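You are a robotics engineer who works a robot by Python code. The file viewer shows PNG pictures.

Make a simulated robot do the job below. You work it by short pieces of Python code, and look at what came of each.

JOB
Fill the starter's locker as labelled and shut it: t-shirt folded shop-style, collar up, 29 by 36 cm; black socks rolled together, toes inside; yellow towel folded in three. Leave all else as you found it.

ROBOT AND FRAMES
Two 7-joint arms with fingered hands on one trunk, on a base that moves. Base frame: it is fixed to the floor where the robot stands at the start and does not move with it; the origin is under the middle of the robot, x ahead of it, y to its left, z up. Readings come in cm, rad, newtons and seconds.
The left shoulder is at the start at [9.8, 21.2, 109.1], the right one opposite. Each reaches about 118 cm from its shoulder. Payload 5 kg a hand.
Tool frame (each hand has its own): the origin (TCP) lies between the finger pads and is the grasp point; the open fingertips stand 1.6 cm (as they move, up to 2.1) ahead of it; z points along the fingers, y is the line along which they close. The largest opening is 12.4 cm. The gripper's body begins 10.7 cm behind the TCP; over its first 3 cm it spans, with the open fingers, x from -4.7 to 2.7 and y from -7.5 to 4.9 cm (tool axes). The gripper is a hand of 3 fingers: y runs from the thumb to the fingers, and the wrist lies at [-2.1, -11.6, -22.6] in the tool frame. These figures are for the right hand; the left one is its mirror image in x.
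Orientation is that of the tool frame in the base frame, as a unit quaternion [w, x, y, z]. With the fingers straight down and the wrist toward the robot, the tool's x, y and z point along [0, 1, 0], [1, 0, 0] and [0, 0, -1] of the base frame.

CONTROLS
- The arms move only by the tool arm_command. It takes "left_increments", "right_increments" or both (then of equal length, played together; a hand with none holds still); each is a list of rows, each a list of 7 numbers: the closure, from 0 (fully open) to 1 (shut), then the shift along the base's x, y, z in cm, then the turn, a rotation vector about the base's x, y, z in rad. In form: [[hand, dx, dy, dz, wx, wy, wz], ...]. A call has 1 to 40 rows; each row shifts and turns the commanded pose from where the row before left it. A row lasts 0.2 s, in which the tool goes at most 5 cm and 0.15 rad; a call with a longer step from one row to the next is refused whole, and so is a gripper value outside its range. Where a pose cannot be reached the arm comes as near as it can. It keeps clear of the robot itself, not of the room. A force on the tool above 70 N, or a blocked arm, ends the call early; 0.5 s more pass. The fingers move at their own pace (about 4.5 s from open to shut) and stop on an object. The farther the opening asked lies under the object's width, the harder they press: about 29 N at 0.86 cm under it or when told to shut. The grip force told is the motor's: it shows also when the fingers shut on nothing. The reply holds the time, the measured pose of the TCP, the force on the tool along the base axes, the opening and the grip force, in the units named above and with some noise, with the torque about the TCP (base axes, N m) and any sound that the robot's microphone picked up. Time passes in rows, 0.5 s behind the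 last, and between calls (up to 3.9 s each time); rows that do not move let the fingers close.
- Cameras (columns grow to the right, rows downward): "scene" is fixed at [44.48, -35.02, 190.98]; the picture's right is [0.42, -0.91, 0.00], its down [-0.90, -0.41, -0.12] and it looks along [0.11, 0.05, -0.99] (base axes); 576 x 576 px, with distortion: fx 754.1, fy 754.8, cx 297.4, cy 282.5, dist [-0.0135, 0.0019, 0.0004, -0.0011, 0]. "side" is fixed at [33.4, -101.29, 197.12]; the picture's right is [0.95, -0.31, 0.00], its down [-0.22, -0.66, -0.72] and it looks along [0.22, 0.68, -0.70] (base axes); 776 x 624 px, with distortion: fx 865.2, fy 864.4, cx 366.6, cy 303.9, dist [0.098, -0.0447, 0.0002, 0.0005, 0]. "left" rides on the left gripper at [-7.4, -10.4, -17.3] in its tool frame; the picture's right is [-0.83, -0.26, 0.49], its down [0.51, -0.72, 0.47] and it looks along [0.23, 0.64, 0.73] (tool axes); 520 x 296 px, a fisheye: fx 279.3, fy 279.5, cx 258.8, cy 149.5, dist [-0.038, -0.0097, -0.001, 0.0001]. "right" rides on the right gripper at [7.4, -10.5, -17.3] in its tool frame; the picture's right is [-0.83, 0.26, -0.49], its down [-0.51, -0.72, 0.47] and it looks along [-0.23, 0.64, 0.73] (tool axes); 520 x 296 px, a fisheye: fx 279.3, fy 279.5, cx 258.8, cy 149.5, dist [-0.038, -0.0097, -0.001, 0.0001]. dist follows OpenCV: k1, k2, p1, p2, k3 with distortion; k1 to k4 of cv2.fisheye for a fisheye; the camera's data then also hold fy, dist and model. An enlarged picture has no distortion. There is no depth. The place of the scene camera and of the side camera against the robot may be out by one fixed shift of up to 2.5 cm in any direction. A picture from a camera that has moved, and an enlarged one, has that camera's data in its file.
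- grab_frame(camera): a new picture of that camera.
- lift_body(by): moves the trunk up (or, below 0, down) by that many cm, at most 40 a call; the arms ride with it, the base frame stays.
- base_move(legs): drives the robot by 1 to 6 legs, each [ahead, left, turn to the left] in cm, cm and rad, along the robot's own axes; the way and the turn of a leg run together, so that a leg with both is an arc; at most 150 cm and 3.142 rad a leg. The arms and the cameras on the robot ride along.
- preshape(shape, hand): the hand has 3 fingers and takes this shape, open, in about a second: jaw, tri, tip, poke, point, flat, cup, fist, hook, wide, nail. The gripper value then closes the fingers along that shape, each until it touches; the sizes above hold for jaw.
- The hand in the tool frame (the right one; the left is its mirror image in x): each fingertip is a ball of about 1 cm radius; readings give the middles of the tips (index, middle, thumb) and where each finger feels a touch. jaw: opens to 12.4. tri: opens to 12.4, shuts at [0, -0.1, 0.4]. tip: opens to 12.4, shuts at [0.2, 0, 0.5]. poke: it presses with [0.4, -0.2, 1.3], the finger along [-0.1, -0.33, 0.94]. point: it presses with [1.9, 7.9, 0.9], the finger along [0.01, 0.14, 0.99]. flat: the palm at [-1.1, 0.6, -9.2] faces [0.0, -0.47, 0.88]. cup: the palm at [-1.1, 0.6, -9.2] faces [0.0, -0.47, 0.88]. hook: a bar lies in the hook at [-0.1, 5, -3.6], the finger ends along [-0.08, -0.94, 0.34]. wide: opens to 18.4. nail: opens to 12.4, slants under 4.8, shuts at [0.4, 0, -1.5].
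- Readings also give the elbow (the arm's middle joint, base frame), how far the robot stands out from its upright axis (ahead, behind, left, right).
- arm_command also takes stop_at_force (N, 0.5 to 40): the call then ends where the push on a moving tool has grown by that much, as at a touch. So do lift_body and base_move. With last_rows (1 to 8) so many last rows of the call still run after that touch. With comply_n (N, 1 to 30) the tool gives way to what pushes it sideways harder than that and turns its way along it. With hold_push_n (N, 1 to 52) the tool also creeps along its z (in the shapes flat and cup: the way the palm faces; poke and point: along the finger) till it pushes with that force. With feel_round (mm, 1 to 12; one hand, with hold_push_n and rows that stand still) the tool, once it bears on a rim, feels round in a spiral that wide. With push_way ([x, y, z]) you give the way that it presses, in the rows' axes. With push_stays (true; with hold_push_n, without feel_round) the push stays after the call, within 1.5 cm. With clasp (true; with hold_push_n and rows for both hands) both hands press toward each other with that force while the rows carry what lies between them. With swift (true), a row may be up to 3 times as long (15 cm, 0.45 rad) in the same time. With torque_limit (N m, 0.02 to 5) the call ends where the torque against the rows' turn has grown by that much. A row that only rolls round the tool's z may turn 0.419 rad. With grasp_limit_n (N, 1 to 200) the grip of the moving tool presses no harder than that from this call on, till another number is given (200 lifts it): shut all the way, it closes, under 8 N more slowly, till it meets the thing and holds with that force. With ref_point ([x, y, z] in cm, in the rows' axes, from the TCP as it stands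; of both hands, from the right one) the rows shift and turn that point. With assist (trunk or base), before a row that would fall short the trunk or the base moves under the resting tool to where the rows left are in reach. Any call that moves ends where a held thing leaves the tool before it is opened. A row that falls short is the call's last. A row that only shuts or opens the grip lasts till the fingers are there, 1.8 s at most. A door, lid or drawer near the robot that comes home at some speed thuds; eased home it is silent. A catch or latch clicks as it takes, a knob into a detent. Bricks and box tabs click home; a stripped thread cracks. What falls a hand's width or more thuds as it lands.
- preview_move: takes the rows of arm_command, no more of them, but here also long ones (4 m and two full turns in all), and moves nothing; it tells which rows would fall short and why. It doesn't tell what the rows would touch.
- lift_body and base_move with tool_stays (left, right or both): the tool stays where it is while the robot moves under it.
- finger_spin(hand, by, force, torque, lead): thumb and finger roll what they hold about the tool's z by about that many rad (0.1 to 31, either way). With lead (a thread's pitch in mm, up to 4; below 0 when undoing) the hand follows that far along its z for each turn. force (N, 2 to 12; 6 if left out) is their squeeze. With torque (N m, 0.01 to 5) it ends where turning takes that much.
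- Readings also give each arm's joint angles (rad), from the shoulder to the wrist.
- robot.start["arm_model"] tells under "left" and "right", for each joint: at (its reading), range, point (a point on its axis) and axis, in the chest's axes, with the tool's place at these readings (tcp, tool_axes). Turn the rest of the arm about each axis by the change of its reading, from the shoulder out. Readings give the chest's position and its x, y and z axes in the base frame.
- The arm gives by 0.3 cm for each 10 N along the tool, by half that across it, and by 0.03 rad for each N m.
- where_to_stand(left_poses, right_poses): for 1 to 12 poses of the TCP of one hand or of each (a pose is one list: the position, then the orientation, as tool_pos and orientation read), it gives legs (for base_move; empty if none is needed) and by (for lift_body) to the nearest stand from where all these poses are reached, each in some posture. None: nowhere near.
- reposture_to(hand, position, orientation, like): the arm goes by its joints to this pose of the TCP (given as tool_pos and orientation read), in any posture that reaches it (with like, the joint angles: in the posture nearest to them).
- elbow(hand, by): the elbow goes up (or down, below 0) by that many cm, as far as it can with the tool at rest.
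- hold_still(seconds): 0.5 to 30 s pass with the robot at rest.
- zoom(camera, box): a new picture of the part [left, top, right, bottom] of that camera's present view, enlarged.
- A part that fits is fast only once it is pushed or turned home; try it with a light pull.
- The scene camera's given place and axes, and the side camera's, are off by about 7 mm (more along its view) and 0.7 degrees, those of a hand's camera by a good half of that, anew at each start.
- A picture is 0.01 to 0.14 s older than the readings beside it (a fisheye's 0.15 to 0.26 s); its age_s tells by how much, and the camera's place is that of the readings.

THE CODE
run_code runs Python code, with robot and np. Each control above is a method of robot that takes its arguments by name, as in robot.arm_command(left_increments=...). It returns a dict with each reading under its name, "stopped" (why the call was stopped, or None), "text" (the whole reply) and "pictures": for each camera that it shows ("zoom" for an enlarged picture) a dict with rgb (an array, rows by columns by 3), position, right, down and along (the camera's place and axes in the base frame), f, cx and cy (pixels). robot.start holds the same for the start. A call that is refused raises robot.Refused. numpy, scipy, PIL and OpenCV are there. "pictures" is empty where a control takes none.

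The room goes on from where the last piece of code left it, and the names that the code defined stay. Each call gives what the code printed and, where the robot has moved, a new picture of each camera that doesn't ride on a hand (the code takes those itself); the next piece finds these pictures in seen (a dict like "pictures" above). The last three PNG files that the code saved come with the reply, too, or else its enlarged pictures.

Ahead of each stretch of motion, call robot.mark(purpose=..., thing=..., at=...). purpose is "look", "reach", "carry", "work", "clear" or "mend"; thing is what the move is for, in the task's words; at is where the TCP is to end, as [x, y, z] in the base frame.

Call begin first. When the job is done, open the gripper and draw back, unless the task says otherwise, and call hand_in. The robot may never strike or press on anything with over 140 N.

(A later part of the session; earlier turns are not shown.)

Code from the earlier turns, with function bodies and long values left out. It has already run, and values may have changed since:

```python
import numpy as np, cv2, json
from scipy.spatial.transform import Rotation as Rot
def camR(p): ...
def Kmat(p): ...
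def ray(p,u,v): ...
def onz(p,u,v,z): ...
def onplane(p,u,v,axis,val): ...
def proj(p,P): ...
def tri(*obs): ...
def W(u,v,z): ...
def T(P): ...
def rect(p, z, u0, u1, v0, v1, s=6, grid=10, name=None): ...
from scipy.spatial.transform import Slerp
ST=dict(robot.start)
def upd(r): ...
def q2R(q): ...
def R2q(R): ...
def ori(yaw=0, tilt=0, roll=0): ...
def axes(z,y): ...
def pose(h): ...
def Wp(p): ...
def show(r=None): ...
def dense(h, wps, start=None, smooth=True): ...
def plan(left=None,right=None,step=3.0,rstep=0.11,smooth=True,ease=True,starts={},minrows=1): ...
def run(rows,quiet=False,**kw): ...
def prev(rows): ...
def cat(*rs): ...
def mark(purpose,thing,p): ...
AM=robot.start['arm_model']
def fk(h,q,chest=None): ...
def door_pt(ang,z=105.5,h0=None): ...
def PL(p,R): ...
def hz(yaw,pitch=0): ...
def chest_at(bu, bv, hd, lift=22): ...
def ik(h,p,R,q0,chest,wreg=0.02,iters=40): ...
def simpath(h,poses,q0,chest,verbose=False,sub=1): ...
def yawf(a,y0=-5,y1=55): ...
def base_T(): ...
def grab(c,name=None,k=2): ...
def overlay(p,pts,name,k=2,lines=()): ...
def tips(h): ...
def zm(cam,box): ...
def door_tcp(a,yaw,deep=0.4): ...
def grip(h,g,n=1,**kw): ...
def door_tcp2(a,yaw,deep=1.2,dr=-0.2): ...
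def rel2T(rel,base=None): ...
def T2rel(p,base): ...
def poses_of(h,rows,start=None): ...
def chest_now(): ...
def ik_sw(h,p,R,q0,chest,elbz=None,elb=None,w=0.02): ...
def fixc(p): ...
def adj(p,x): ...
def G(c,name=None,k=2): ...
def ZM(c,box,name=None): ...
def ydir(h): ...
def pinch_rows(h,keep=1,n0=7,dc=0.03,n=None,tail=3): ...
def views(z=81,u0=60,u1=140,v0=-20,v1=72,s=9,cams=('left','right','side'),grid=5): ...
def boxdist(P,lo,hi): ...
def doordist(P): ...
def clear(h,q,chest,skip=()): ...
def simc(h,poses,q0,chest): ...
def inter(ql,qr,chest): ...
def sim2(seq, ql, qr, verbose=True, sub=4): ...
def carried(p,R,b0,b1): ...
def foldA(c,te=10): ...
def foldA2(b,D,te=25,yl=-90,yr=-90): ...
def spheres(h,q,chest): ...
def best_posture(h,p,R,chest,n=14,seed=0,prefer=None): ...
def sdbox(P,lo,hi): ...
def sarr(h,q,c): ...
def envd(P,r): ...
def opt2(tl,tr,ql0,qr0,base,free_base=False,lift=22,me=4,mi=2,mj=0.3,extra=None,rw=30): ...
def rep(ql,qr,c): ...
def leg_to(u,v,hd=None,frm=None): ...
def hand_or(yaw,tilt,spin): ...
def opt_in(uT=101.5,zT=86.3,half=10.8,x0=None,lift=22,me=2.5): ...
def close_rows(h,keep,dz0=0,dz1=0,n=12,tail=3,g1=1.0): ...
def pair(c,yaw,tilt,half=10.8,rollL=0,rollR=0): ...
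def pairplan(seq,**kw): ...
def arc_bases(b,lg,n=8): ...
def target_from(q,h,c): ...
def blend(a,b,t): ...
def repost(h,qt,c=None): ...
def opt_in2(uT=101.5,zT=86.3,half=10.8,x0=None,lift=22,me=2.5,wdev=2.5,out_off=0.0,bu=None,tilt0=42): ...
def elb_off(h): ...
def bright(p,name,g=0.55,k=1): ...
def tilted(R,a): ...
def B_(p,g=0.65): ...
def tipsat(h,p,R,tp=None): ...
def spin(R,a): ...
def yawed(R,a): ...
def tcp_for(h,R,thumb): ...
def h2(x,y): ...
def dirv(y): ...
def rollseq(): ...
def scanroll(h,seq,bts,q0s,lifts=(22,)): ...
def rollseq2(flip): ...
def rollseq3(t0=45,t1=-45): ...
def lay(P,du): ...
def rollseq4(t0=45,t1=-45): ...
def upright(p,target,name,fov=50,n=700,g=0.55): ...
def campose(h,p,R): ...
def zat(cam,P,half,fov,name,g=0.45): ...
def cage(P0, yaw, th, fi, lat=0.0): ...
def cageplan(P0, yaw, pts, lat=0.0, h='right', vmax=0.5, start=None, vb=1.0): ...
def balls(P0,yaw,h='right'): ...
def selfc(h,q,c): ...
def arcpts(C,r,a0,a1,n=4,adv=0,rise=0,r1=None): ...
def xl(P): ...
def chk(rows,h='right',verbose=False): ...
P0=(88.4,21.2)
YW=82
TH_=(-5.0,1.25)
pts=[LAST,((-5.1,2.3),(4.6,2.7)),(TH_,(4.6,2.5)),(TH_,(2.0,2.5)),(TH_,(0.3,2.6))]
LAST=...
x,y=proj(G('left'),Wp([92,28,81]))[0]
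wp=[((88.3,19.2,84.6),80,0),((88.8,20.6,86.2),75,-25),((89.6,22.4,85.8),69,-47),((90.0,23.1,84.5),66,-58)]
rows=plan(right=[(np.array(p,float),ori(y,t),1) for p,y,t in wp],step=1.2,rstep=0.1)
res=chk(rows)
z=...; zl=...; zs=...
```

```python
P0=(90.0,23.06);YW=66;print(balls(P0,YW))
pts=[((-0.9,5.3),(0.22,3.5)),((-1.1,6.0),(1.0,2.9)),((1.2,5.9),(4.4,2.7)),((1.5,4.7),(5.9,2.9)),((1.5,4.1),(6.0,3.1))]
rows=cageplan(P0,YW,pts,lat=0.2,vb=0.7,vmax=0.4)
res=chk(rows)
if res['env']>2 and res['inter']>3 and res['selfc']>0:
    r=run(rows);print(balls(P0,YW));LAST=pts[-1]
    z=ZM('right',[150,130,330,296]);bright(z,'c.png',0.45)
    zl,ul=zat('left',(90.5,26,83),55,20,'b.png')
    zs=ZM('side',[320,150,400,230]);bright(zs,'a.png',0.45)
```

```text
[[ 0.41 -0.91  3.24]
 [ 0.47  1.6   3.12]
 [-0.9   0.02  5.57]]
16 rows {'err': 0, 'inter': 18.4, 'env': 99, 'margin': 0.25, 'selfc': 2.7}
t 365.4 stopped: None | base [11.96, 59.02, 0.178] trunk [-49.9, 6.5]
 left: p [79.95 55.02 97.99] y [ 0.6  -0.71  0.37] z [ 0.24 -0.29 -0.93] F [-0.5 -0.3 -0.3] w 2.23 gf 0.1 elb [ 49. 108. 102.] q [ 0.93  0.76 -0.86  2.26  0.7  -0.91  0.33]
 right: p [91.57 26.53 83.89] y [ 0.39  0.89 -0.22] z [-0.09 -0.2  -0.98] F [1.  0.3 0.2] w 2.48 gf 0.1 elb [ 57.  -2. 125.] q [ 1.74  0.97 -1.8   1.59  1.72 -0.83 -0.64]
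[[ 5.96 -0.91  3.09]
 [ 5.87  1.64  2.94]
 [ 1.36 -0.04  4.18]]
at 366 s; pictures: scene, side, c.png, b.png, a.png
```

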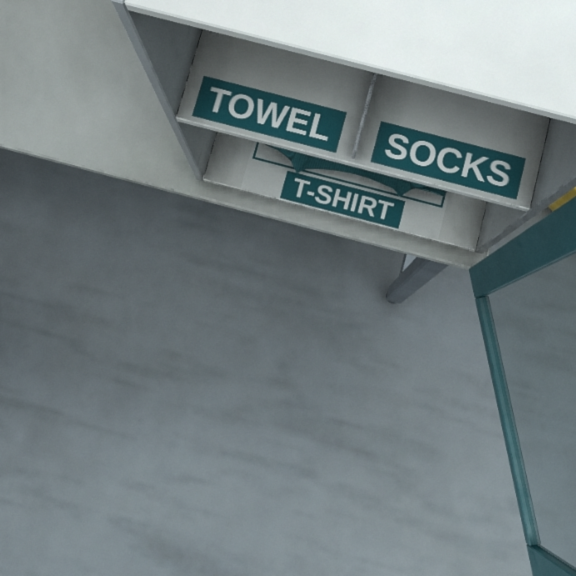

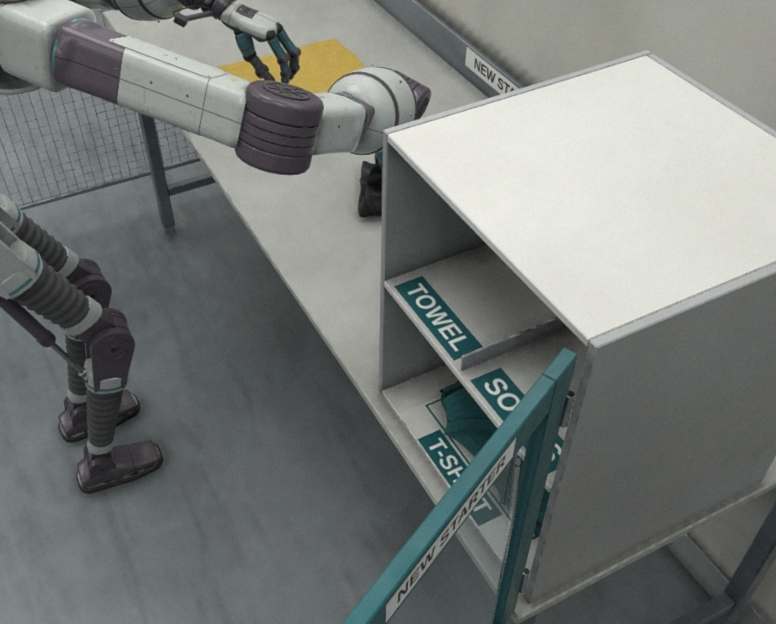

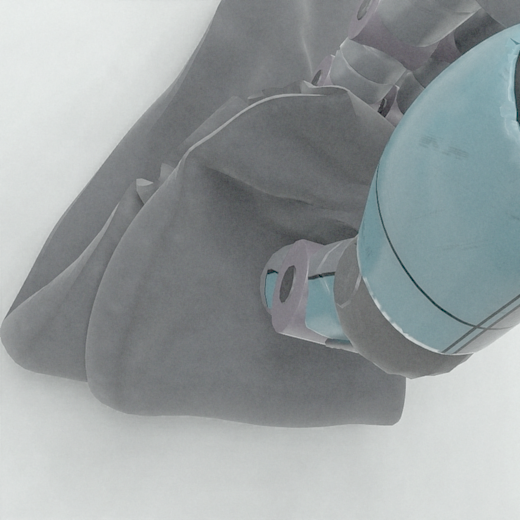

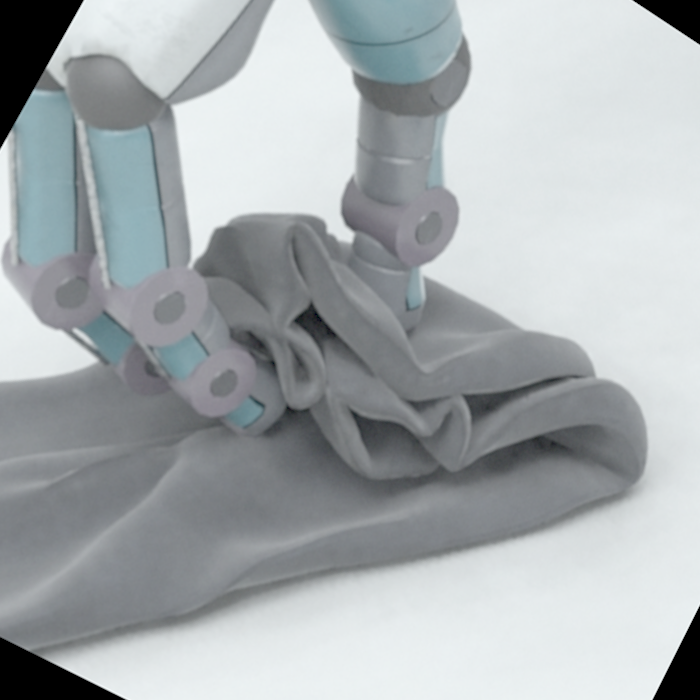

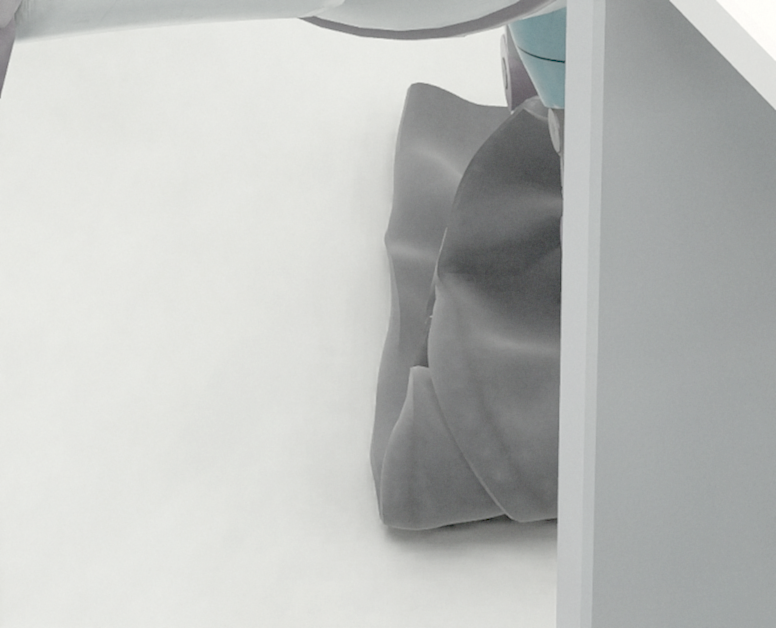

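```python
xr=[xl(T(onz(z,*x,81.0))) for x in[(20,368),(130,413),(260,425),(395,423)]];print(xr)
xb=float(xr[2][0])-1.2
TH_=(xb,1.25)
pts=[LAST,((0.8,5.2),(6.0,3.1)),((xb+1.2,4.6),(6.0,3.1)),((xb-0.2,2.8),(6.0,3.1)),(TH_,(6.0,3.0)),(TH_,(3.5,3.1)),(TH_,(xb+5.6,3.4))]
rows=cageplan(P0,YW,pts,lat=0.2,vb=1.0,vmax=0.5)
res=chk(rows)
if res['env']>2 and res['inter']>3 and res['selfc']>0:
    r=run(rows);print(balls(P0,YW));LAST=pts[-1]
    z=ZM('right',[150,130,330,296]);bright(z,'c.png',0.45)
    zl,ul=zat('left',(90,24,83),55,20,'b.png')
```

```text
[array([-3.4, -5.7,  1.1]), array([-3.3, -2.3,  1.1]), array([-2.2,  1.6,  1.1]), array([-0.5,  6.1,  1.1])]
21 rows {'err': 0, 'inter': 25.5, 'env': 99, 'margin': 0.25, 'selfc': 2.6}
t 370.2 stopped: None | base [11.96, 59.02, 0.18] trunk [-49.9, 6.5]
 left: p [79.91 55.05 98.05] y [ 0.6  -0.71  0.37] z [ 0.24 -0.29 -0.93] F [-0.4 -0.7 -0.4] w 2.23 gf 0.1 elb [ 49. 108. 102.] q [ 0.93  0.76 -0.86  2.26  0.71 -0.92  0.33]
 right: p [89.78 22.37 82.89] y [0.39 0.85 0.36] z [ 0.15  0.32 -0.93] F [0.7 2.  8.1] w 4.0 gf 0.1 elb [ 46.  -8. 118.] q [ 1.29  1.16 -1.4   1.52  2.52 -0.68 -1.56]
[[ 2.12 -0.72  3.63]
 [ 2.16  1.65  3.61]
 [-3.1   0.    1.77]]
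at 370 s; pictures: scene, side, c.png, b.png
```

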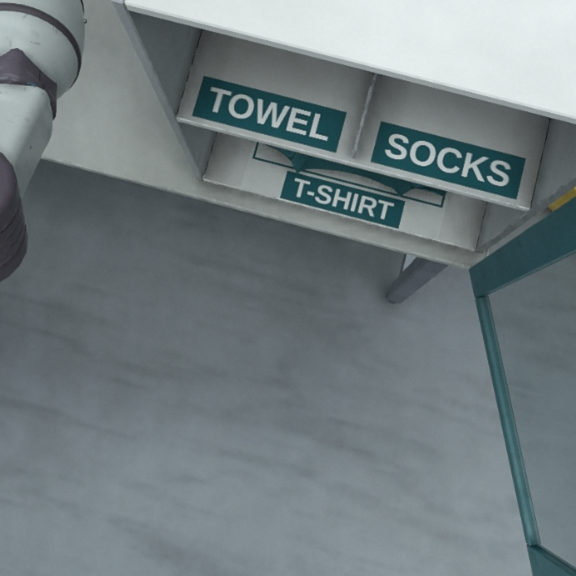

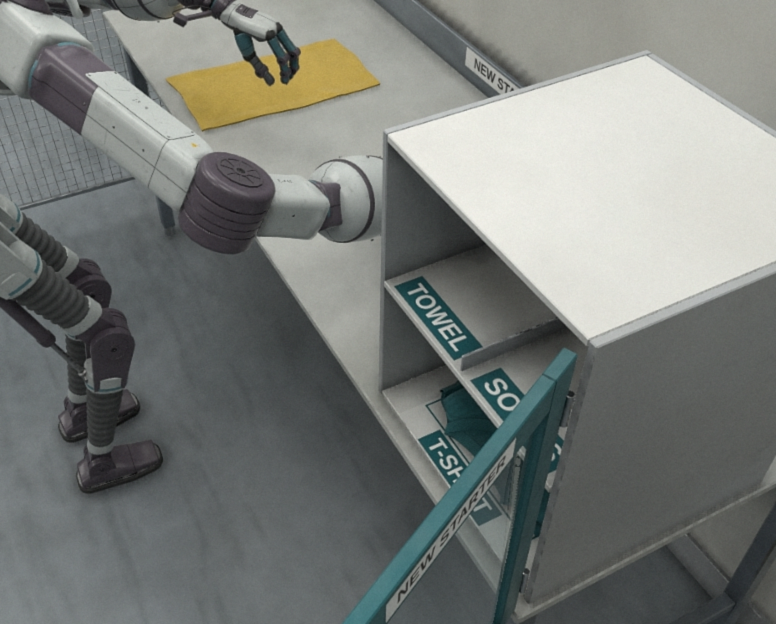

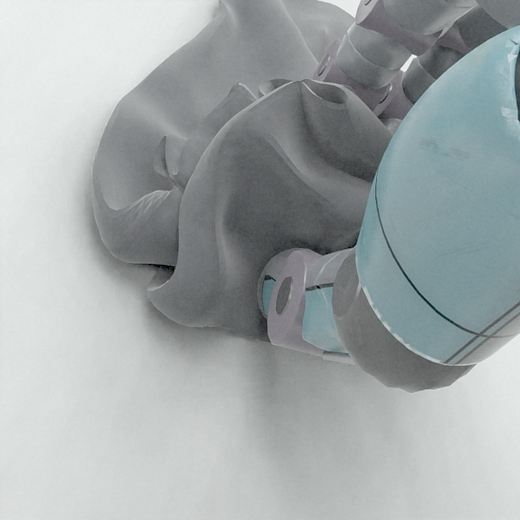

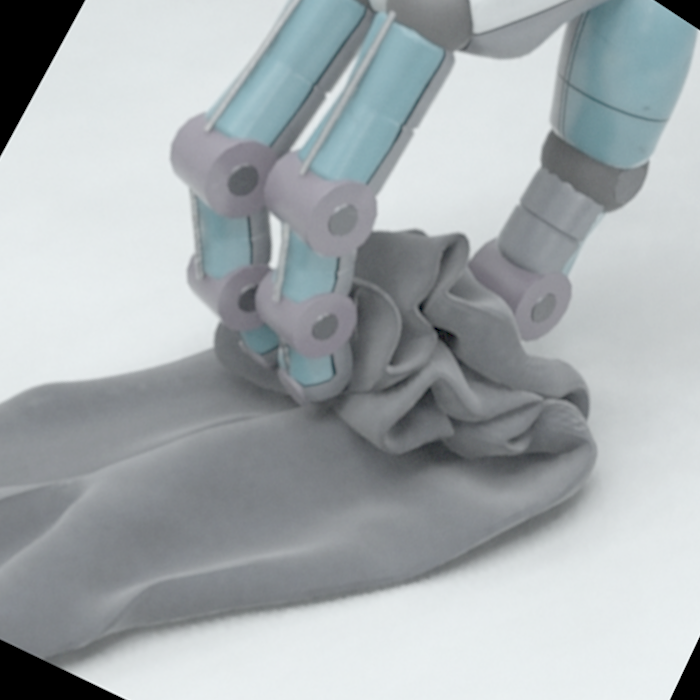

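```python
pts=[LAST,((xb+0.1,1.55),(xb+4.6,3.1)),((xb+0.2,1.6),(xb+3.6,2.8))]
rows=cageplan(P0,YW,pts,lat=0.2,vb=0.6,vmax=0.5)
rows['right_increments']+=[[0.95,0,0,0,0,0,0],[1,0,0,0,0,0,0]]
r=run(rows,grasp_limit_n=14);print(balls(P0,YW))
z=ZM('right',[150,130,330,296]);bright(z,'c.png',0.45)
zl,ul=zat('left',(90,24,83),55,20,'b.png')
x,y=proj(G('left'),Wp([92,28,81]))[0];zl=ZM('left',[int(x-85),int(y-85),int(x+85),int(y+85)])
zl['rgb']=(255*(zl['rgb']/255.)**0.5).astype(np.uint8)
rect(zl,81.0,76,110,10,50,s=18,grid=2,name='a.png');
```

```text
t 372.4 stopped: None | base [11.96, 59.02, 0.178] trunk [-49.9, 6.5]
 left: p [79.95 55.02 98.03] y [ 0.6  -0.71  0.37] z [ 0.24 -0.29 -0.93] F [-0.3 -0.6 -0.3] w 2.23 gf 0.2 elb [ 49. 108. 102.] q [ 0.93  0.76 -0.86  2.26  0.71 -0.92  0.33]
 right: p [89.21 21.67 82.36] y [0.38 0.86 0.33] z [ 0.13  0.3  -0.94] F [-0.1  1.2  4. ] w 1.76 gf 14.2 elb [ 45.  -8. 119.] q [ 1.29  1.17 -1.41  1.51  2.49 -0.69 -1.54]
[[ 0.2  -1.02  2.68]
 [ 0.32  1.29  2.64]
 [-2.79 -0.21  1.87]]
at 372 s; pictures: scene, side, c.png, b.png, a.png
```

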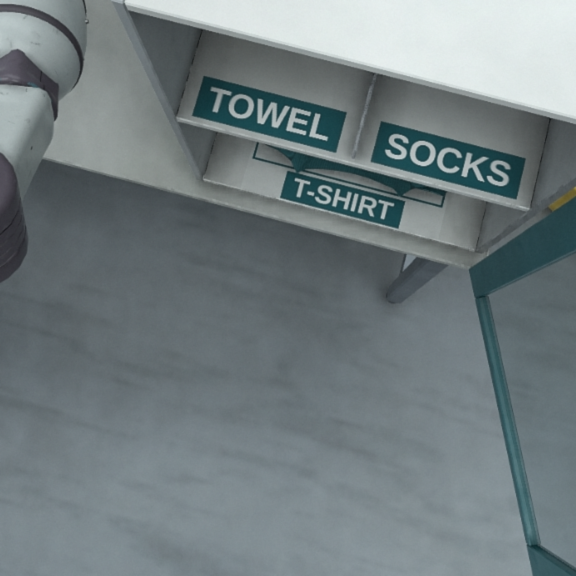

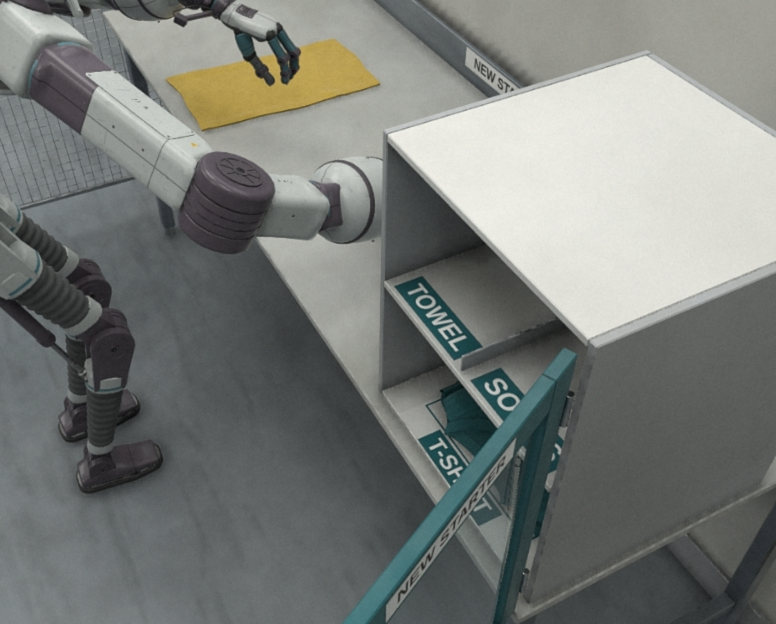

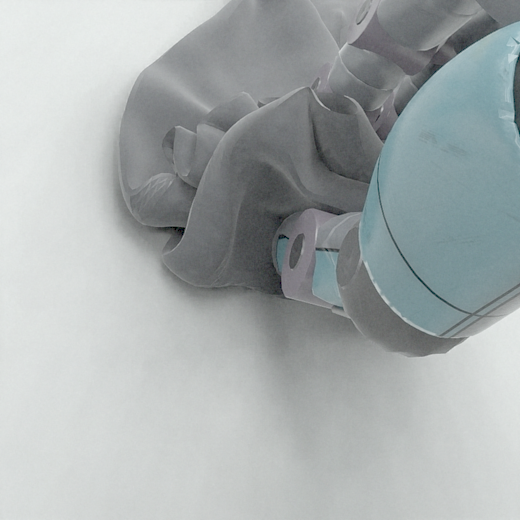

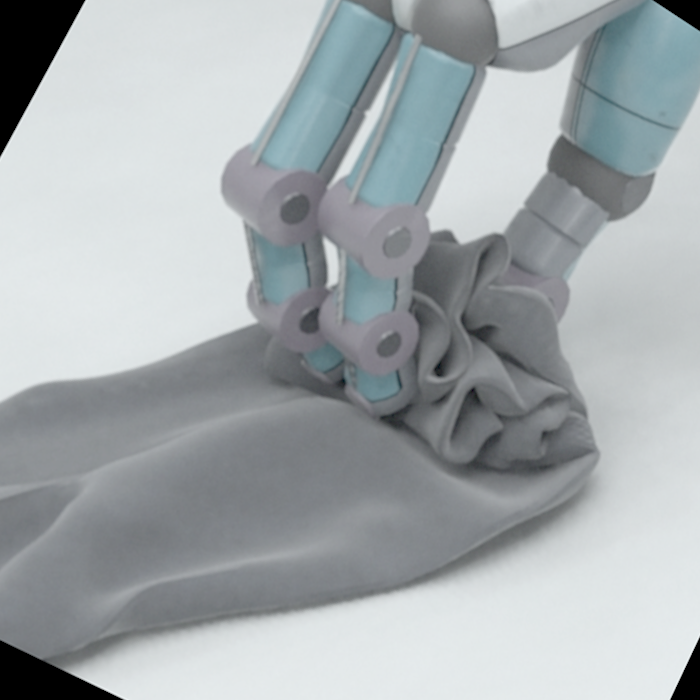

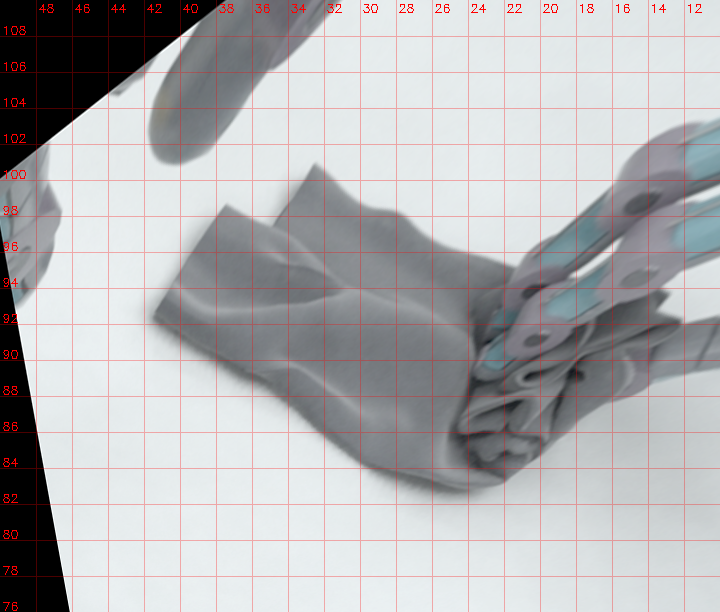

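```python
def edgeseq(v0,yw):
    out=[]
    for p,t in(((80,v0+4,83),15),((62,v0,83),15),((61,v0,81),60),((62,v0,82.5),45),((63,v0,86),0),((66,v0,84.5),-58),((67,v0,84),-10),((61,v0,81),60)):
        out.append((np.array(p,float),ori(yw,t)))
    return out
def scan2(h,seq,bt,q0,lift=22,verbose=False):
    c=chest_at(*bt,lift=lift);lim=np.array(AM[h]['range']);q=np.array(q0,float)
    t0,R0_,_,_=fk(h,q,c);prevp=(T(t0),Rot.from_matrix(R0_));we=0;mm=9;ec=9;sc=9;jm=0
    for p,R in seq:
        sl=Slerp([0,1],Rot.concatenate([prevp[1],R]));n=max(1,int((R*prevp[1].inv()).magnitude()/0.25),int(np.linalg.norm(p-prevp[0])/8))
        for k in range(1,n+1):
            q,e,er,pts=ik(h,prevp[0]+(p-prevp[0])*k/n,sl(k/n),q,c);m=np.minimum(q-lim[:,0],lim[:,1]-q)
            we=max(we,e+er*20);sc=min(sc,selfc(h,q,c))
            if m.min()<mm: mm=m.min();jm=m.argmin()+1
        prevp=(p,R);cl=clear(h,q,c);ec=min([ec]+[v[0] for v in cl.values() if v[1] not in('thumbbase',)])
        if verbose: print(p,q.round(2),pts[3].round(0),cl,selfc(h,q,c))
    return dict(err=round(float(we),1),m=round(float(mm),2),j=int(jm),env=ec,selfc=sc),q
qr=np.array(ST['right_joint angles'])
for bt in[(0,55,0),(0,70,0),(-8,60,0),(5,75,-10),(0,80,0),(5,70,-20),(-5,70,-10)]:
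    print(bt,[scan2('right',edgeseq(38,yw),bt,qr)[0] for yw in(15,)])
```

```text
(0, 55, 0) [{'err': 51.8, 'm': 0.02, 'j': 3, 'env': 9, 'selfc': 5.9}]
(0, 70, 0) [{'err': 0.0, 'm': 0.41, 'j': 7, 'env': 9, 'selfc': 5.2}]
(-8, 60, 0) [{'err': 54.0, 'm': 0.02, 'j': 3, 'env': 9, 'selfc': 5.4}]
(5, 75, -10) [{'err': 57.1, 'm': 0.02, 'j': 3, 'env': 9, 'selfc': 5.6}]
(0, 80, 0) [{'err': 0.0, 'm': 0.15, 'j': 7, 'env': 9, 'selfc': 4.7}]
(5, 70, -20) [{'err': 0.0, 'm': 0.48, 'j': 4, 'env': 9, 'selfc': 4.6}]
(-5, 70, -10) [{'err': 42.3, 'm': 0.02, 'j': 3, 'env': 9, 'selfc': 4.7}]
at 372 s; pictures: none, as the robot has not moved
```

```python
for bt in[(0,70,0),(5,70,-20),(0,76,-8)]:
    print(bt,scan2('right',edgeseq(38,15),bt,qr,verbose=True)[0])
print('elbow low')
for bt in[(-12,60,0),(-10,70,0)]:
    print(bt,scan2('right',edgeseq(38,15),bt,[0.9,0.4,-0.6,1.6,0.2,-1.3,0.7],verbose=True)[0])
```

```text
[80. 42. 83.] [ 1.22  0.97 -1.25  1.66  0.54 -0.57  0.81] [ 29.  11. 113.] {} 8.1
[62. 38. 83.] [ 0.93  1.28 -1.15  2.07  0.22 -0.58  1.13] [ 16.   4. 118.] {} 8.5
[61. 38. 81.] [ 0.31  1.08 -0.77  1.84 -1.74 -0.75  2.6 ] [  7.   8. 106.] {} 8.5
[62.  38.  82.5] [ 0.32  1.16 -0.69  1.98 -1.2  -0.5   2.17] [  7.   6. 110.] {} 8.6
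[63. 38. 86.] [ 1.21  1.24 -1.27  2.03  0.77 -0.82  0.75] [ 20.   5. 120.] {} 8.1
[66.  38.  84.5] [ 1.67  0.72 -1.72  1.26  1.59 -1.58  0.29] [ 42.  20. 121.] {} 5.7
[67. 38. 84.] [ 1.6   1.11 -1.67  1.84  1.03 -0.85  0.66] [ 28.   8. 123.] {} 7.9
[61. 38. 81.] [ 0.61  1.17 -1.17  1.84 -1.6  -0.92  2.57] [ 12.   6. 110.] {} 8.7
(0, 70, 0) {'err': 0.0, 'm': 0.41, 'j': 7, 'env': 9, 'selfc': 5.2}
[80. 42. 83.] [ 1.36  0.62 -1.4   1.6   0.61 -0.61  0.65] [ 27.  13. 110.] {} 7.8
[62. 38. 83.] [ 1.17  0.96 -1.34  2.02  0.41 -0.64  0.8 ] [ 11.   6. 111.] {} 8.1
[61. 38. 81.] [ 0.19  0.42 -0.25  1.8  -0.72  0.33  1.1 ] [-7. 32. 87.] {} 5.8
[62.  38.  82.5] [ 0.5   0.83 -0.74  1.94 -0.67 -0.16  1.4 ] [-2. 14. 98.] {} 7.6
[63. 38. 86.] [ 1.65  0.88 -1.75  1.97  0.79 -0.77  0.79] [ 21.   5. 122.] {} 8.2
[66.  38.  84.5] [ 1.78  0.3  -1.92  1.15  1.7  -1.52  0.24] [ 42.  22. 124.] {} 5.5
[67. 38. 84.] [ 1.79  0.71 -1.9   1.77  1.07 -0.79  0.67] [ 28.   8. 125.] {} 7.9
[61. 38. 81.] [ 0.16  0.2  -0.05  1.8  -1.19  0.52  1.42] [-6. 41. 84.] {} 4.6
(5, 70, -20) {'err': 0.0, 'm': 0.48, 'j': 4, 'env': 9, 'selfc': 4.6}
[80. 42. 83.] [ 1.4   0.87 -1.44  1.54  0.72 -0.46  0.66] [ 26.  16. 115.] {} 7.7
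[62. 38. 83.] [ 1.15  1.2  -1.33  1.95  0.42 -0.47  0.9 ] [ 11.   9. 118.] {} 8.1
[61. 38. 81.] [ 0.14  0.32  0.13  1.73 -0.95  0.49  1.32] [-6. 40. 86.] {} 4.9
[62.  38.  82.5] [ 0.25  0.89 -0.36  1.87 -1.08 -0.06  1.86] [ -3.  18. 100.] {} 7.3
[63. 38. 86.] [ 1.66  1.14 -1.76  1.91  0.9  -0.66  0.68] [ 18.  10. 125.] {} 7.9
[66.  38.  84.5] [ 1.78  0.55 -1.91  1.09  1.71 -1.51  0.13] [ 41.  27. 124.] {} 5.0
[67. 38. 84.] [ 1.78  0.98 -1.87  1.71  1.18 -0.74  0.52] [ 26.  13. 126.] {} 7.5
[61. 38. 81.] [ 0.62  1.09 -1.06  1.73 -1.82 -0.74  2.77] [  5.  13. 108.] {} 8.2
(0, 76, -8) {'err': 0.0, 'm': 0.23, 'j': 7, 'env': 9, 'selfc': 4.9}
elbow low
[80. 42. 83.] [ 1.04  0.47 -0.66  1.33  0.54 -0.8   0.24] [23. 19. 99.] {} 6.6
[62. 38. 83.] [ 0.69  0.72 -0.56  1.85  0.45 -0.88  0.45] [ 9.  9. 97.] {} 7.2
[61. 38. 81.] [ 0.28  0.36 -0.15  1.69 -0.17  0.15  0.52] [-6. 22. 86.] {} 6.8
[62.  38.  82.5] [ 0.38  0.57 -0.33  1.82 -0.07 -0.25  0.63] [-2. 14. 91.] {} 7.4
[63. 38. 86.] [ 1.01  0.79 -0.81  1.77  0.7  -1.12  0.49] [ 17.   7. 105.] {} 7.2
[66.  38.  84.5] [ 1.65  0.3  -1.62  0.64  1.55 -1.66  0.09] [ 38.  28. 119.] {} 4.5
[67. 38. 84.] [ 1.6   0.8  -1.59  1.54  1.08 -0.92  0.63] [ 27.   7. 120.] {} 7.8
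[61. 38. 81.] [ 0.55  0.81 -0.81  1.69 -1.63 -0.57  2.39] [ 3.  6. 97.] {} 8.6
(-12, 60, 0) {'err': 0.0, 'm': 0.35, 'j': 6, 'env': 9, 'selfc': 4.5}
[80. 42. 83.] [ 0.99  0.61 -0.62  1.36  0.71 -0.75  0.12] [ 22.  23. 101.] {} 6.3
[62. 38. 83.] [ 0.6   0.9  -0.48  1.84  0.62 -0.75  0.37] [  6.  12. 102.] {} 7.0
[61. 38. 81.] [ 0.23  0.56 -0.14  1.66  0.14  0.25  0.39] [-6. 24. 90.] {} 6.8
[62.  38.  82.5] [ 0.29  0.72 -0.23  1.79  0.21 -0.12  0.48] [-3. 18. 94.] {} 7.2
[63. 38. 86.] [ 0.93  0.95 -0.74  1.78  0.84 -1.02  0.38] [ 14.  11. 108.] {} 6.9
[66.  38.  84.5] [ 1.64  0.47 -1.61  0.76  1.54 -1.65  0.03] [ 38.  30. 119.] {} 4.3
[67. 38. 84.] [ 1.56  0.95 -1.54  1.55  1.15 -0.87  0.46] [ 24.  12. 120.] {} 7.3
[61. 38. 81.] [ 0.25  0.16  0.25  1.66 -1.21  0.5   1.43] [-6. 40. 84.] {} 4.7
(-10, 70, 0) {'err': 0.0, 'm': 0.36, 'j': 6, 'env': 9, 'selfc': 4.3}
at 372 s; pictures: none, as the robot has not moved
```

```python
def scan3(h,seq,bt,q0,lift=22):
    c=chest_at(*bt,lift=lift);lim=np.array(AM[h]['range']);q=ik(h,*seq[0],np.array(q0,float),c,iters=100)[0]
    prevp=seq[0];we=0;mm=9;sc=9;m6=9;tv=0;ec=9
    for p,R in seq[1:]:
        sl=Slerp([0,1],Rot.concatenate([prevp[1],R]));n=max(1,int((R*prevp[1].inv()).magnitude()/0.25),int(np.linalg.norm(p-prevp[0])/8))
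        for k in range(1,n+1):
            qn,e,er,pts=ik(h,prevp[0]+(p-prevp[0])*k/n,sl(k/n),q,c);tv+=np.abs(qn-q).max();q=qn;m=np.minimum(q-lim[:,0],lim[:,1]-q)
            we=max(we,e+er*20);sc=min(sc,selfc(h,q,c));mm=min(mm,m.min());m6=min(m6,abs(q[5]))
        prevp=(p,R);cl=clear(h,q,c);ec=min([ec]+[v[0] for v in cl.values() if v[1] not in('thumbbase',)])
    return [round(float(x),2) for x in(we,mm,m6,sc,ec,tv)]
out=[]
for yw in(10,30):
  for bu in(-12,0):
    for bv in(25,40,55,85,100):
      for hd in(-20,0,20):
        out.append((scan3('right',edgeseq(38,yw),(bu,bv,hd),[1.2,0.8,-1.1,1.6,0.8,-0.8,0.3]),yw,(bu,bv,hd)))
for o in sorted([o for o in out if o[0][0]<0.5 and o[0][1]>0.25 and o[0][3]>1 and o[0][4]>2],key=lambda o:o[0][5])[:16]: print(o)
```

```text
([0.0, 0.39, 0.09, 4.8, 9.0, 6.44], 30, (0, 55, -20))
([0.0, 0.42, 0.02, 3.7, 9.0, 6.8], 10, (0, 85, -20))
([0.0, 0.38, 1.25, 8.2, 9.0, 7.23], 10, (0, 25, 20))
([0.0, 0.39, 0.38, 2.3, 9.0, 7.25], 30, (0, 85, -20))
([0.0, 0.41, 0.06, 3.9, 9.0, 7.26], 30, (-12, 55, 0))
([0.0, 0.36, 0.07, 2.7, 9.0, 7.29], 10, (0, 100, 0))
([0.0, 0.36, 0.4, 1.2, 9.0, 7.35], 30, (-12, 85, 0))
([0.0, 0.38, 1.12, 6.8, 9.0, 7.37], 10, (-12, 25, 20))
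([0.0, 0.39, 1.11, 7.5, 9.0, 7.47], 10, (0, 25, 0))
([0.0, 0.4, 0.97, 6.7, 9.0, 7.55], 10, (-12, 40, 20))
([0.0, 0.4, 0.9, 7.4, 9.0, 7.74], 10, (0, 40, 0))
([0.0, 0.39, 0.09, 5.7, 9.0, 7.87], 30, (0, 55, 0))
([0.0, 0.37, 0.75, 7.1, 9.0, 7.98], 30, (0, 25, 20))
([0.0, 0.38, 0.82, 6.1, 9.0, 8.04], 10, (-12, 55, 20))
([0.0, 0.43, 0.22, 6.2, 9.0, 8.12], 30, (0, 40, 0))
([0.0, 0.43, 0.2, 6.0, 9.0, 8.26], 10, (0, 55, -20))
at 372 s; pictures: none, as the robot has not moved
```

```python
b0=(*base_T()[0],base_T()[1]);bt=(0,43,0)
pR,RR=pose('right');pL,RL=pose('left')
HR=carried(np.array([92,25,103.5]),ori(-24,10),bt,b0);HL=carried(np.array([72,60,100.]),ori(-70,22),bt,b0);print(HR[0],HL[0])
rows=plan(right=[(pR+[1,2,5],ori(62,15),1),(np.array([98,29,97.]),ori(35,12),1),(HR[0],HR[1],1)],left=[(np.array([82,58,98.5]),ori(-53,22),0.85),(np.array([87,65,99.]),ori(-60,22),0.9),(HL[0],HL[1],0.95)],step=2.5,rstep=0.11)
res=chk(rows,verbose=True)
if res['env']>2 and res['inter']>3 and res['selfc']>0 and res['err']<0.5:
    mark('mend','black socks (core bunched; redo at the table edge)',HR[0])
    r=run(rows)
    if not r['stopped']:
        ql=np.array(ST['left_joint angles']);qr=np.array(ST['right_joint angles']);cc=chest_at(*bt);rep(ql,qr,cc)
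    pl=G('left');bright(pl,'b.png',0.6,2);pr=G('right');bright(pr,'c.png',0.6,2)
```

```text
[114.09  38.37 103.5 ] [ 93.97  73.3  100.  ]
19 rows {'err': 0, 'inter': 22.6, 'env': 99, 'margin': 0.26, 'selfc': 2.8}
   left [ 93.97  73.3  100.  ] q [ 1.14  0.91 -0.8   1.71  1.83 -0.93 -0.82] elb [ 51. 114. 111.] wr [ 89.3  92.  116.6] m0.80 j4 {}
   right [114.09  38.37 103.5 ] q [ 1.59  0.57 -1.23  1.48  0.5  -1.44  1.26] elb [ 67.  12. 119.] wr [ 99.2  42.6 123.7] m0.57 j6 {}
   inter (22.6, 'hand', 'cam')
t 377.4 stopped: None | base [11.96, 59.02, 0.178] trunk [-49.9, 6.5]
 left: p [93.94 73.34 99.95] y [ 0.32 -0.87  0.37] z [ 0.13 -0.35 -0.93] F [-0.  -0.6 -0.2] w 0.73 gf 0.1 elb [ 51. 113. 111.] q [ 1.14  0.91 -0.79  1.71  1.82 -0.94 -0.81]
 right: p [114.21  38.43 103.36] y [ 0.9  -0.4   0.18] z [ 0.16 -0.07 -0.98] F [0.6 0.2 0. ] w 1.47 gf 14.5 elb [ 69.  11. 128.] q [ 1.85  0.6  -1.63  1.48  0.7  -1.3   1.46]
   left [ 72.06  60.1  100.07] q [ 1.14  0.91 -0.79  1.71  1.82 -0.94 -0.81] elb [ 29. 100. 111.] wr [ 67.5  78.8 116.7] m0.80 j4 {}
   right [ 92.15  25.21 103.49] q [ 1.85  0.6  -1.63  1.48  0.7  -1.3   1.46] elb [ 46.  -2. 128.] wr [ 77.1  29.4 123.6] m0.71 j6 {}
   inter (22.4, 'hand', 'cam')
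at 378 s; pictures: scene, side, b.png, c.png
```

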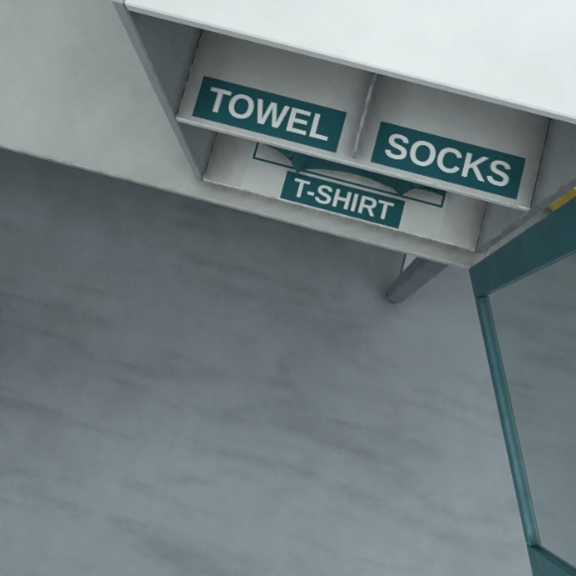

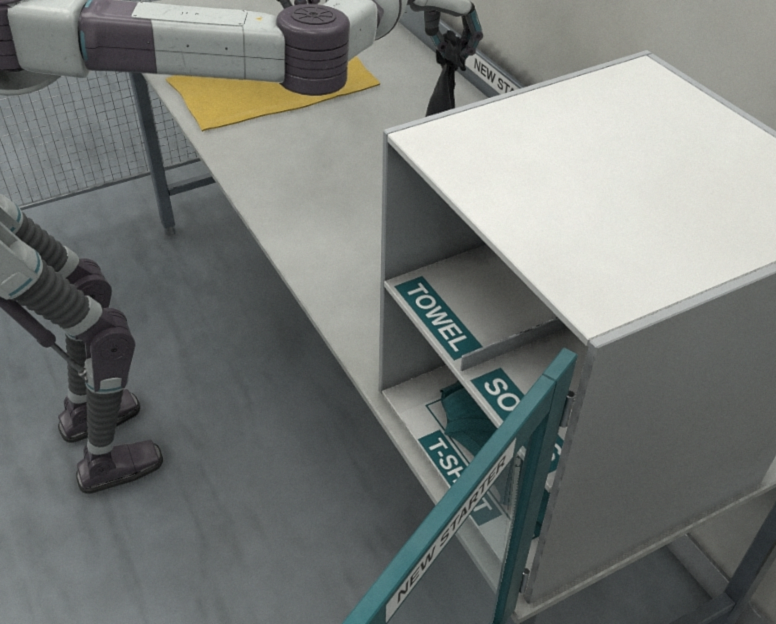

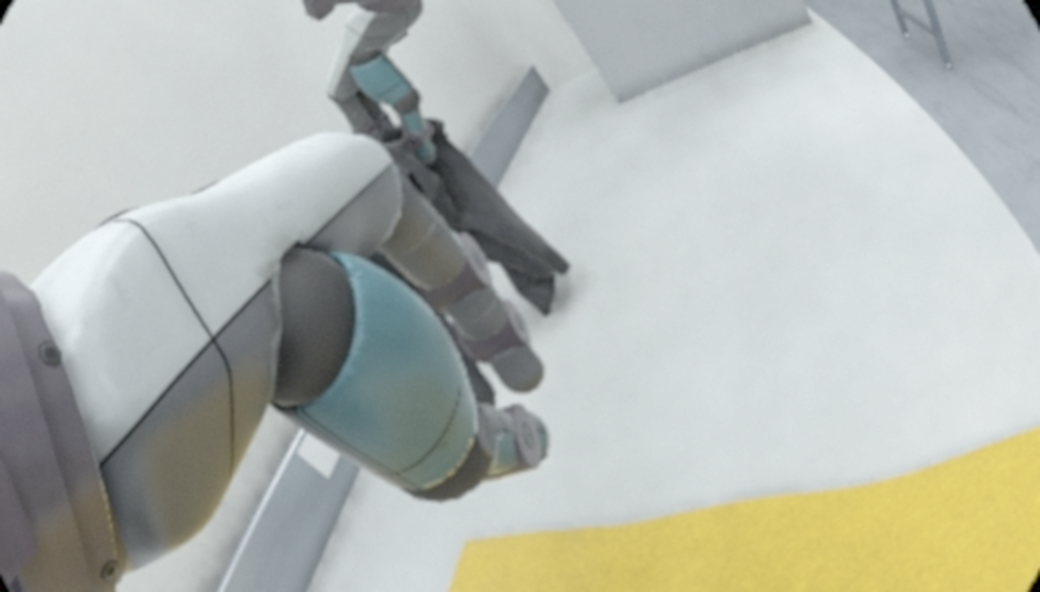

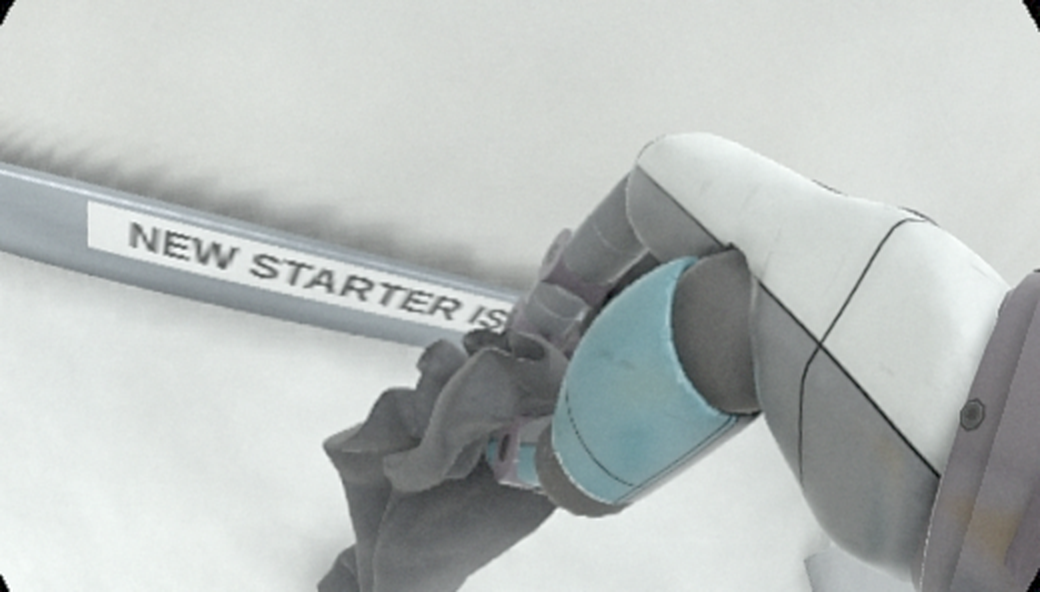

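```python
import inspect
show()
print(base_T())
ps=G('side','s.png',1)
pl=G('left','l.png');pr=G('right','r.png')
```

```text
t 377.4 stopped: None | base [11.96, 59.02, 0.178] trunk [-49.9, 6.5]
 left: p [93.94 73.34 99.95] y [ 0.32 -0.87  0.37] z [ 0.13 -0.35 -0.93] F [-0.  -0.6 -0.2] w 0.73 gf 0.1 elb [ 51. 113. 111.] q [ 1.14  0.91 -0.79  1.71  1.82 -0.94 -0.81]
 right: p [114.21  38.43 103.36] y [ 0.9  -0.4   0.18] z [ 0.16 -0.07 -0.98] F [0.6 0.2 0. ] w 1.47 gf 14.5 elb [ 69.  11. 128.] q [ 1.85  0.6  -1.63  1.48  0.7  -1.3   1.46]
(array([22.03, 56.05]), np.float64(0.1986487533286532))
at 378 s; pictures: s.png, l.png, r.png
```

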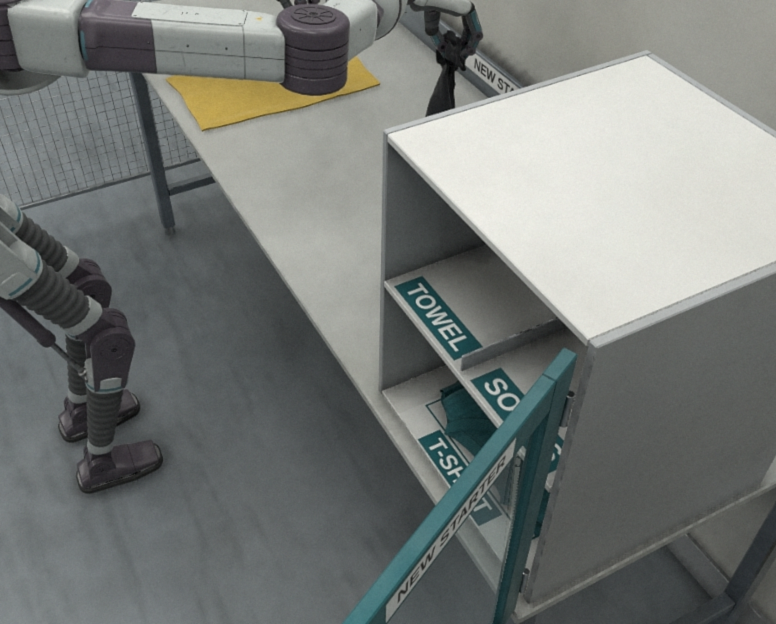

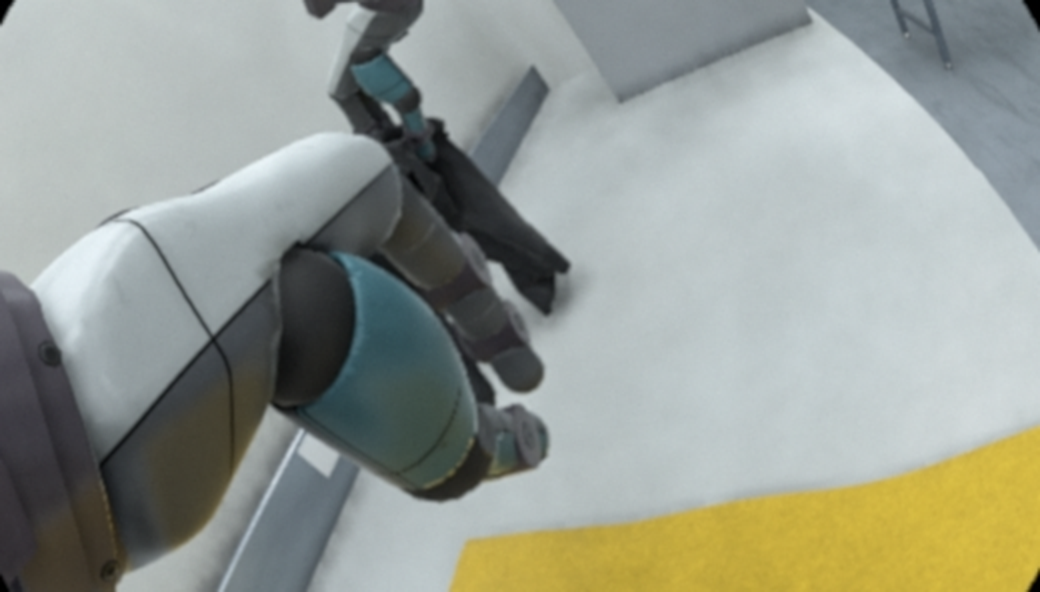

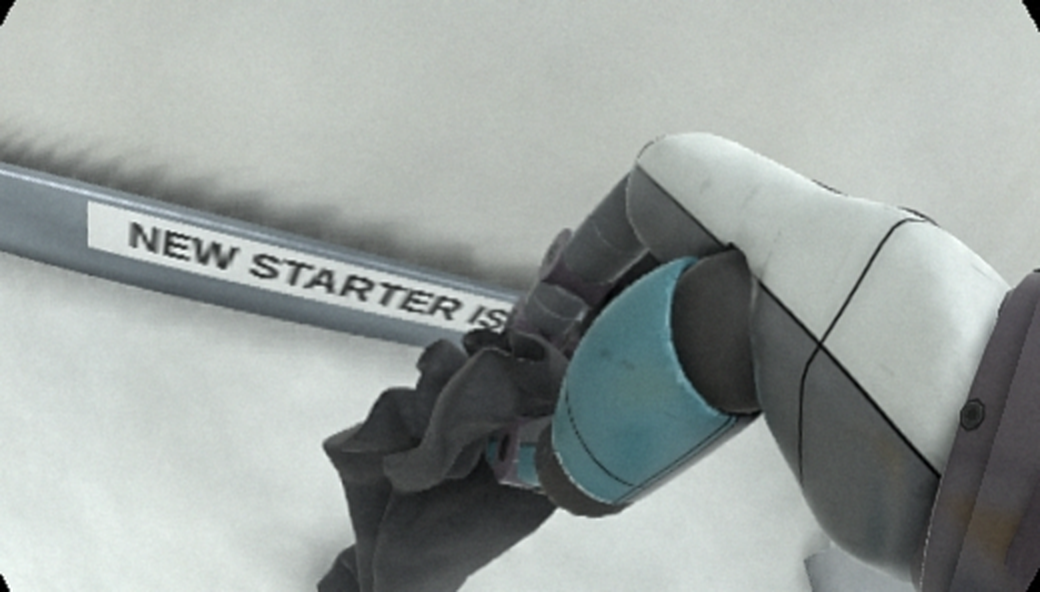

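```python
p,R=pose('right')
z1,u1=zat('side',p+[0,0,-8],60,10,'a.png')
z2,u2=zat('left',p+[0,0,-10],70,45,'b.png')
z3,u3=zat('right',p+[0,0,-3],110,45,'c.png')
```

```text
at 378 s; pictures: a.png, b.png, c.png
```

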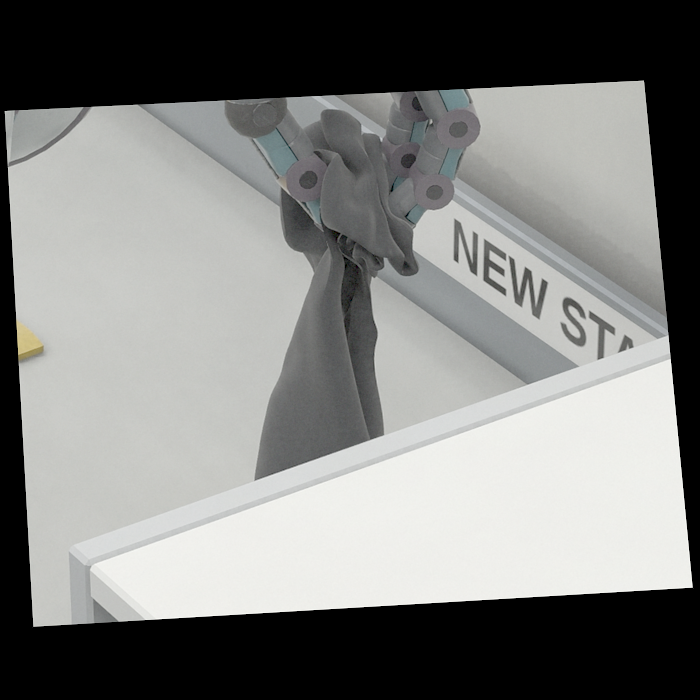

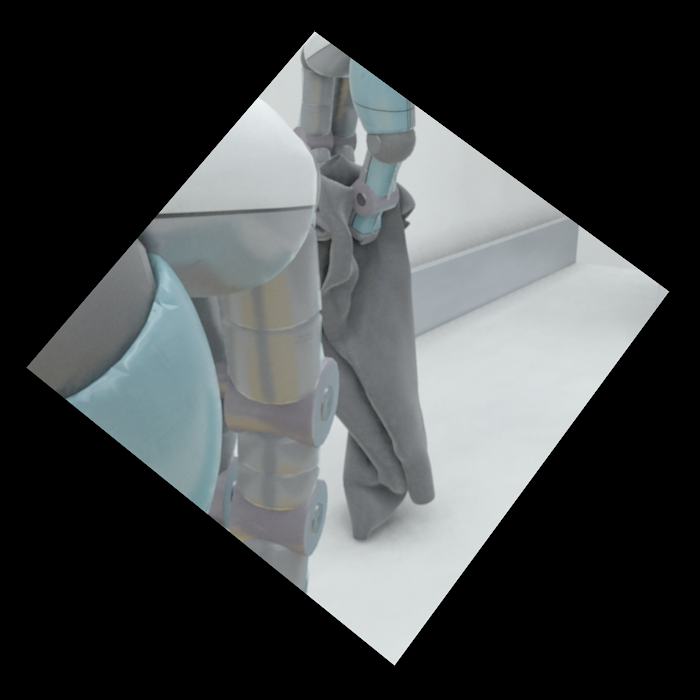

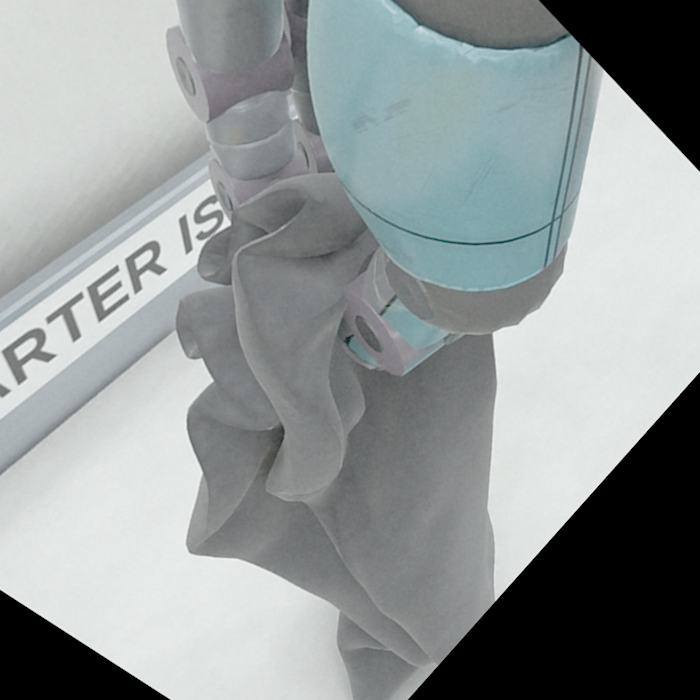

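```python
lg=leg_to(0,43,0);print(lg)
mark('mend','black socks',[92,25,103.5])
r=upd(robot.base_move(legs=[lg]));show(r);print(base_T())
p,R=pose('right')
z1,u1=zat('side',p+[0,0,-10],70,12,'a.png')
z2,u2=zat('left',p+[0,0,-14],70,45,'b.png')
```

```text
[-22.049610739832676, -13.008323652604487, -0.0034670748005670438]
t 380.4 stopped: None | base [-7.61, 42.33, 0.175] trunk [-49.8, 6.5]
 left: p [72.08 60.03 99.91] y [ 0.32 -0.87  0.37] z [ 0.13 -0.35 -0.93] F [-0.1 -0.8 -0.5] w 0.73 gf 0.0 elb [ 29. 100. 111.] q [ 1.13  0.91 -0.79  1.71  1.82 -0.94 -0.81]
 right: p [ 92.11  25.   103.3 ] y [ 0.9  -0.4   0.18] z [ 0.17 -0.07 -0.98] F [0.8 0.3 0.6] w 1.47 gf 13.6 elb [ 46.  -2. 128.] q [ 1.85  0.6  -1.63  1.48  0.7  -1.3   1.46]
(array([-0.14, 43.01]), np.float64(0.026761414789406086))
at 382 s; pictures: scene, side, a.png, b.png
```

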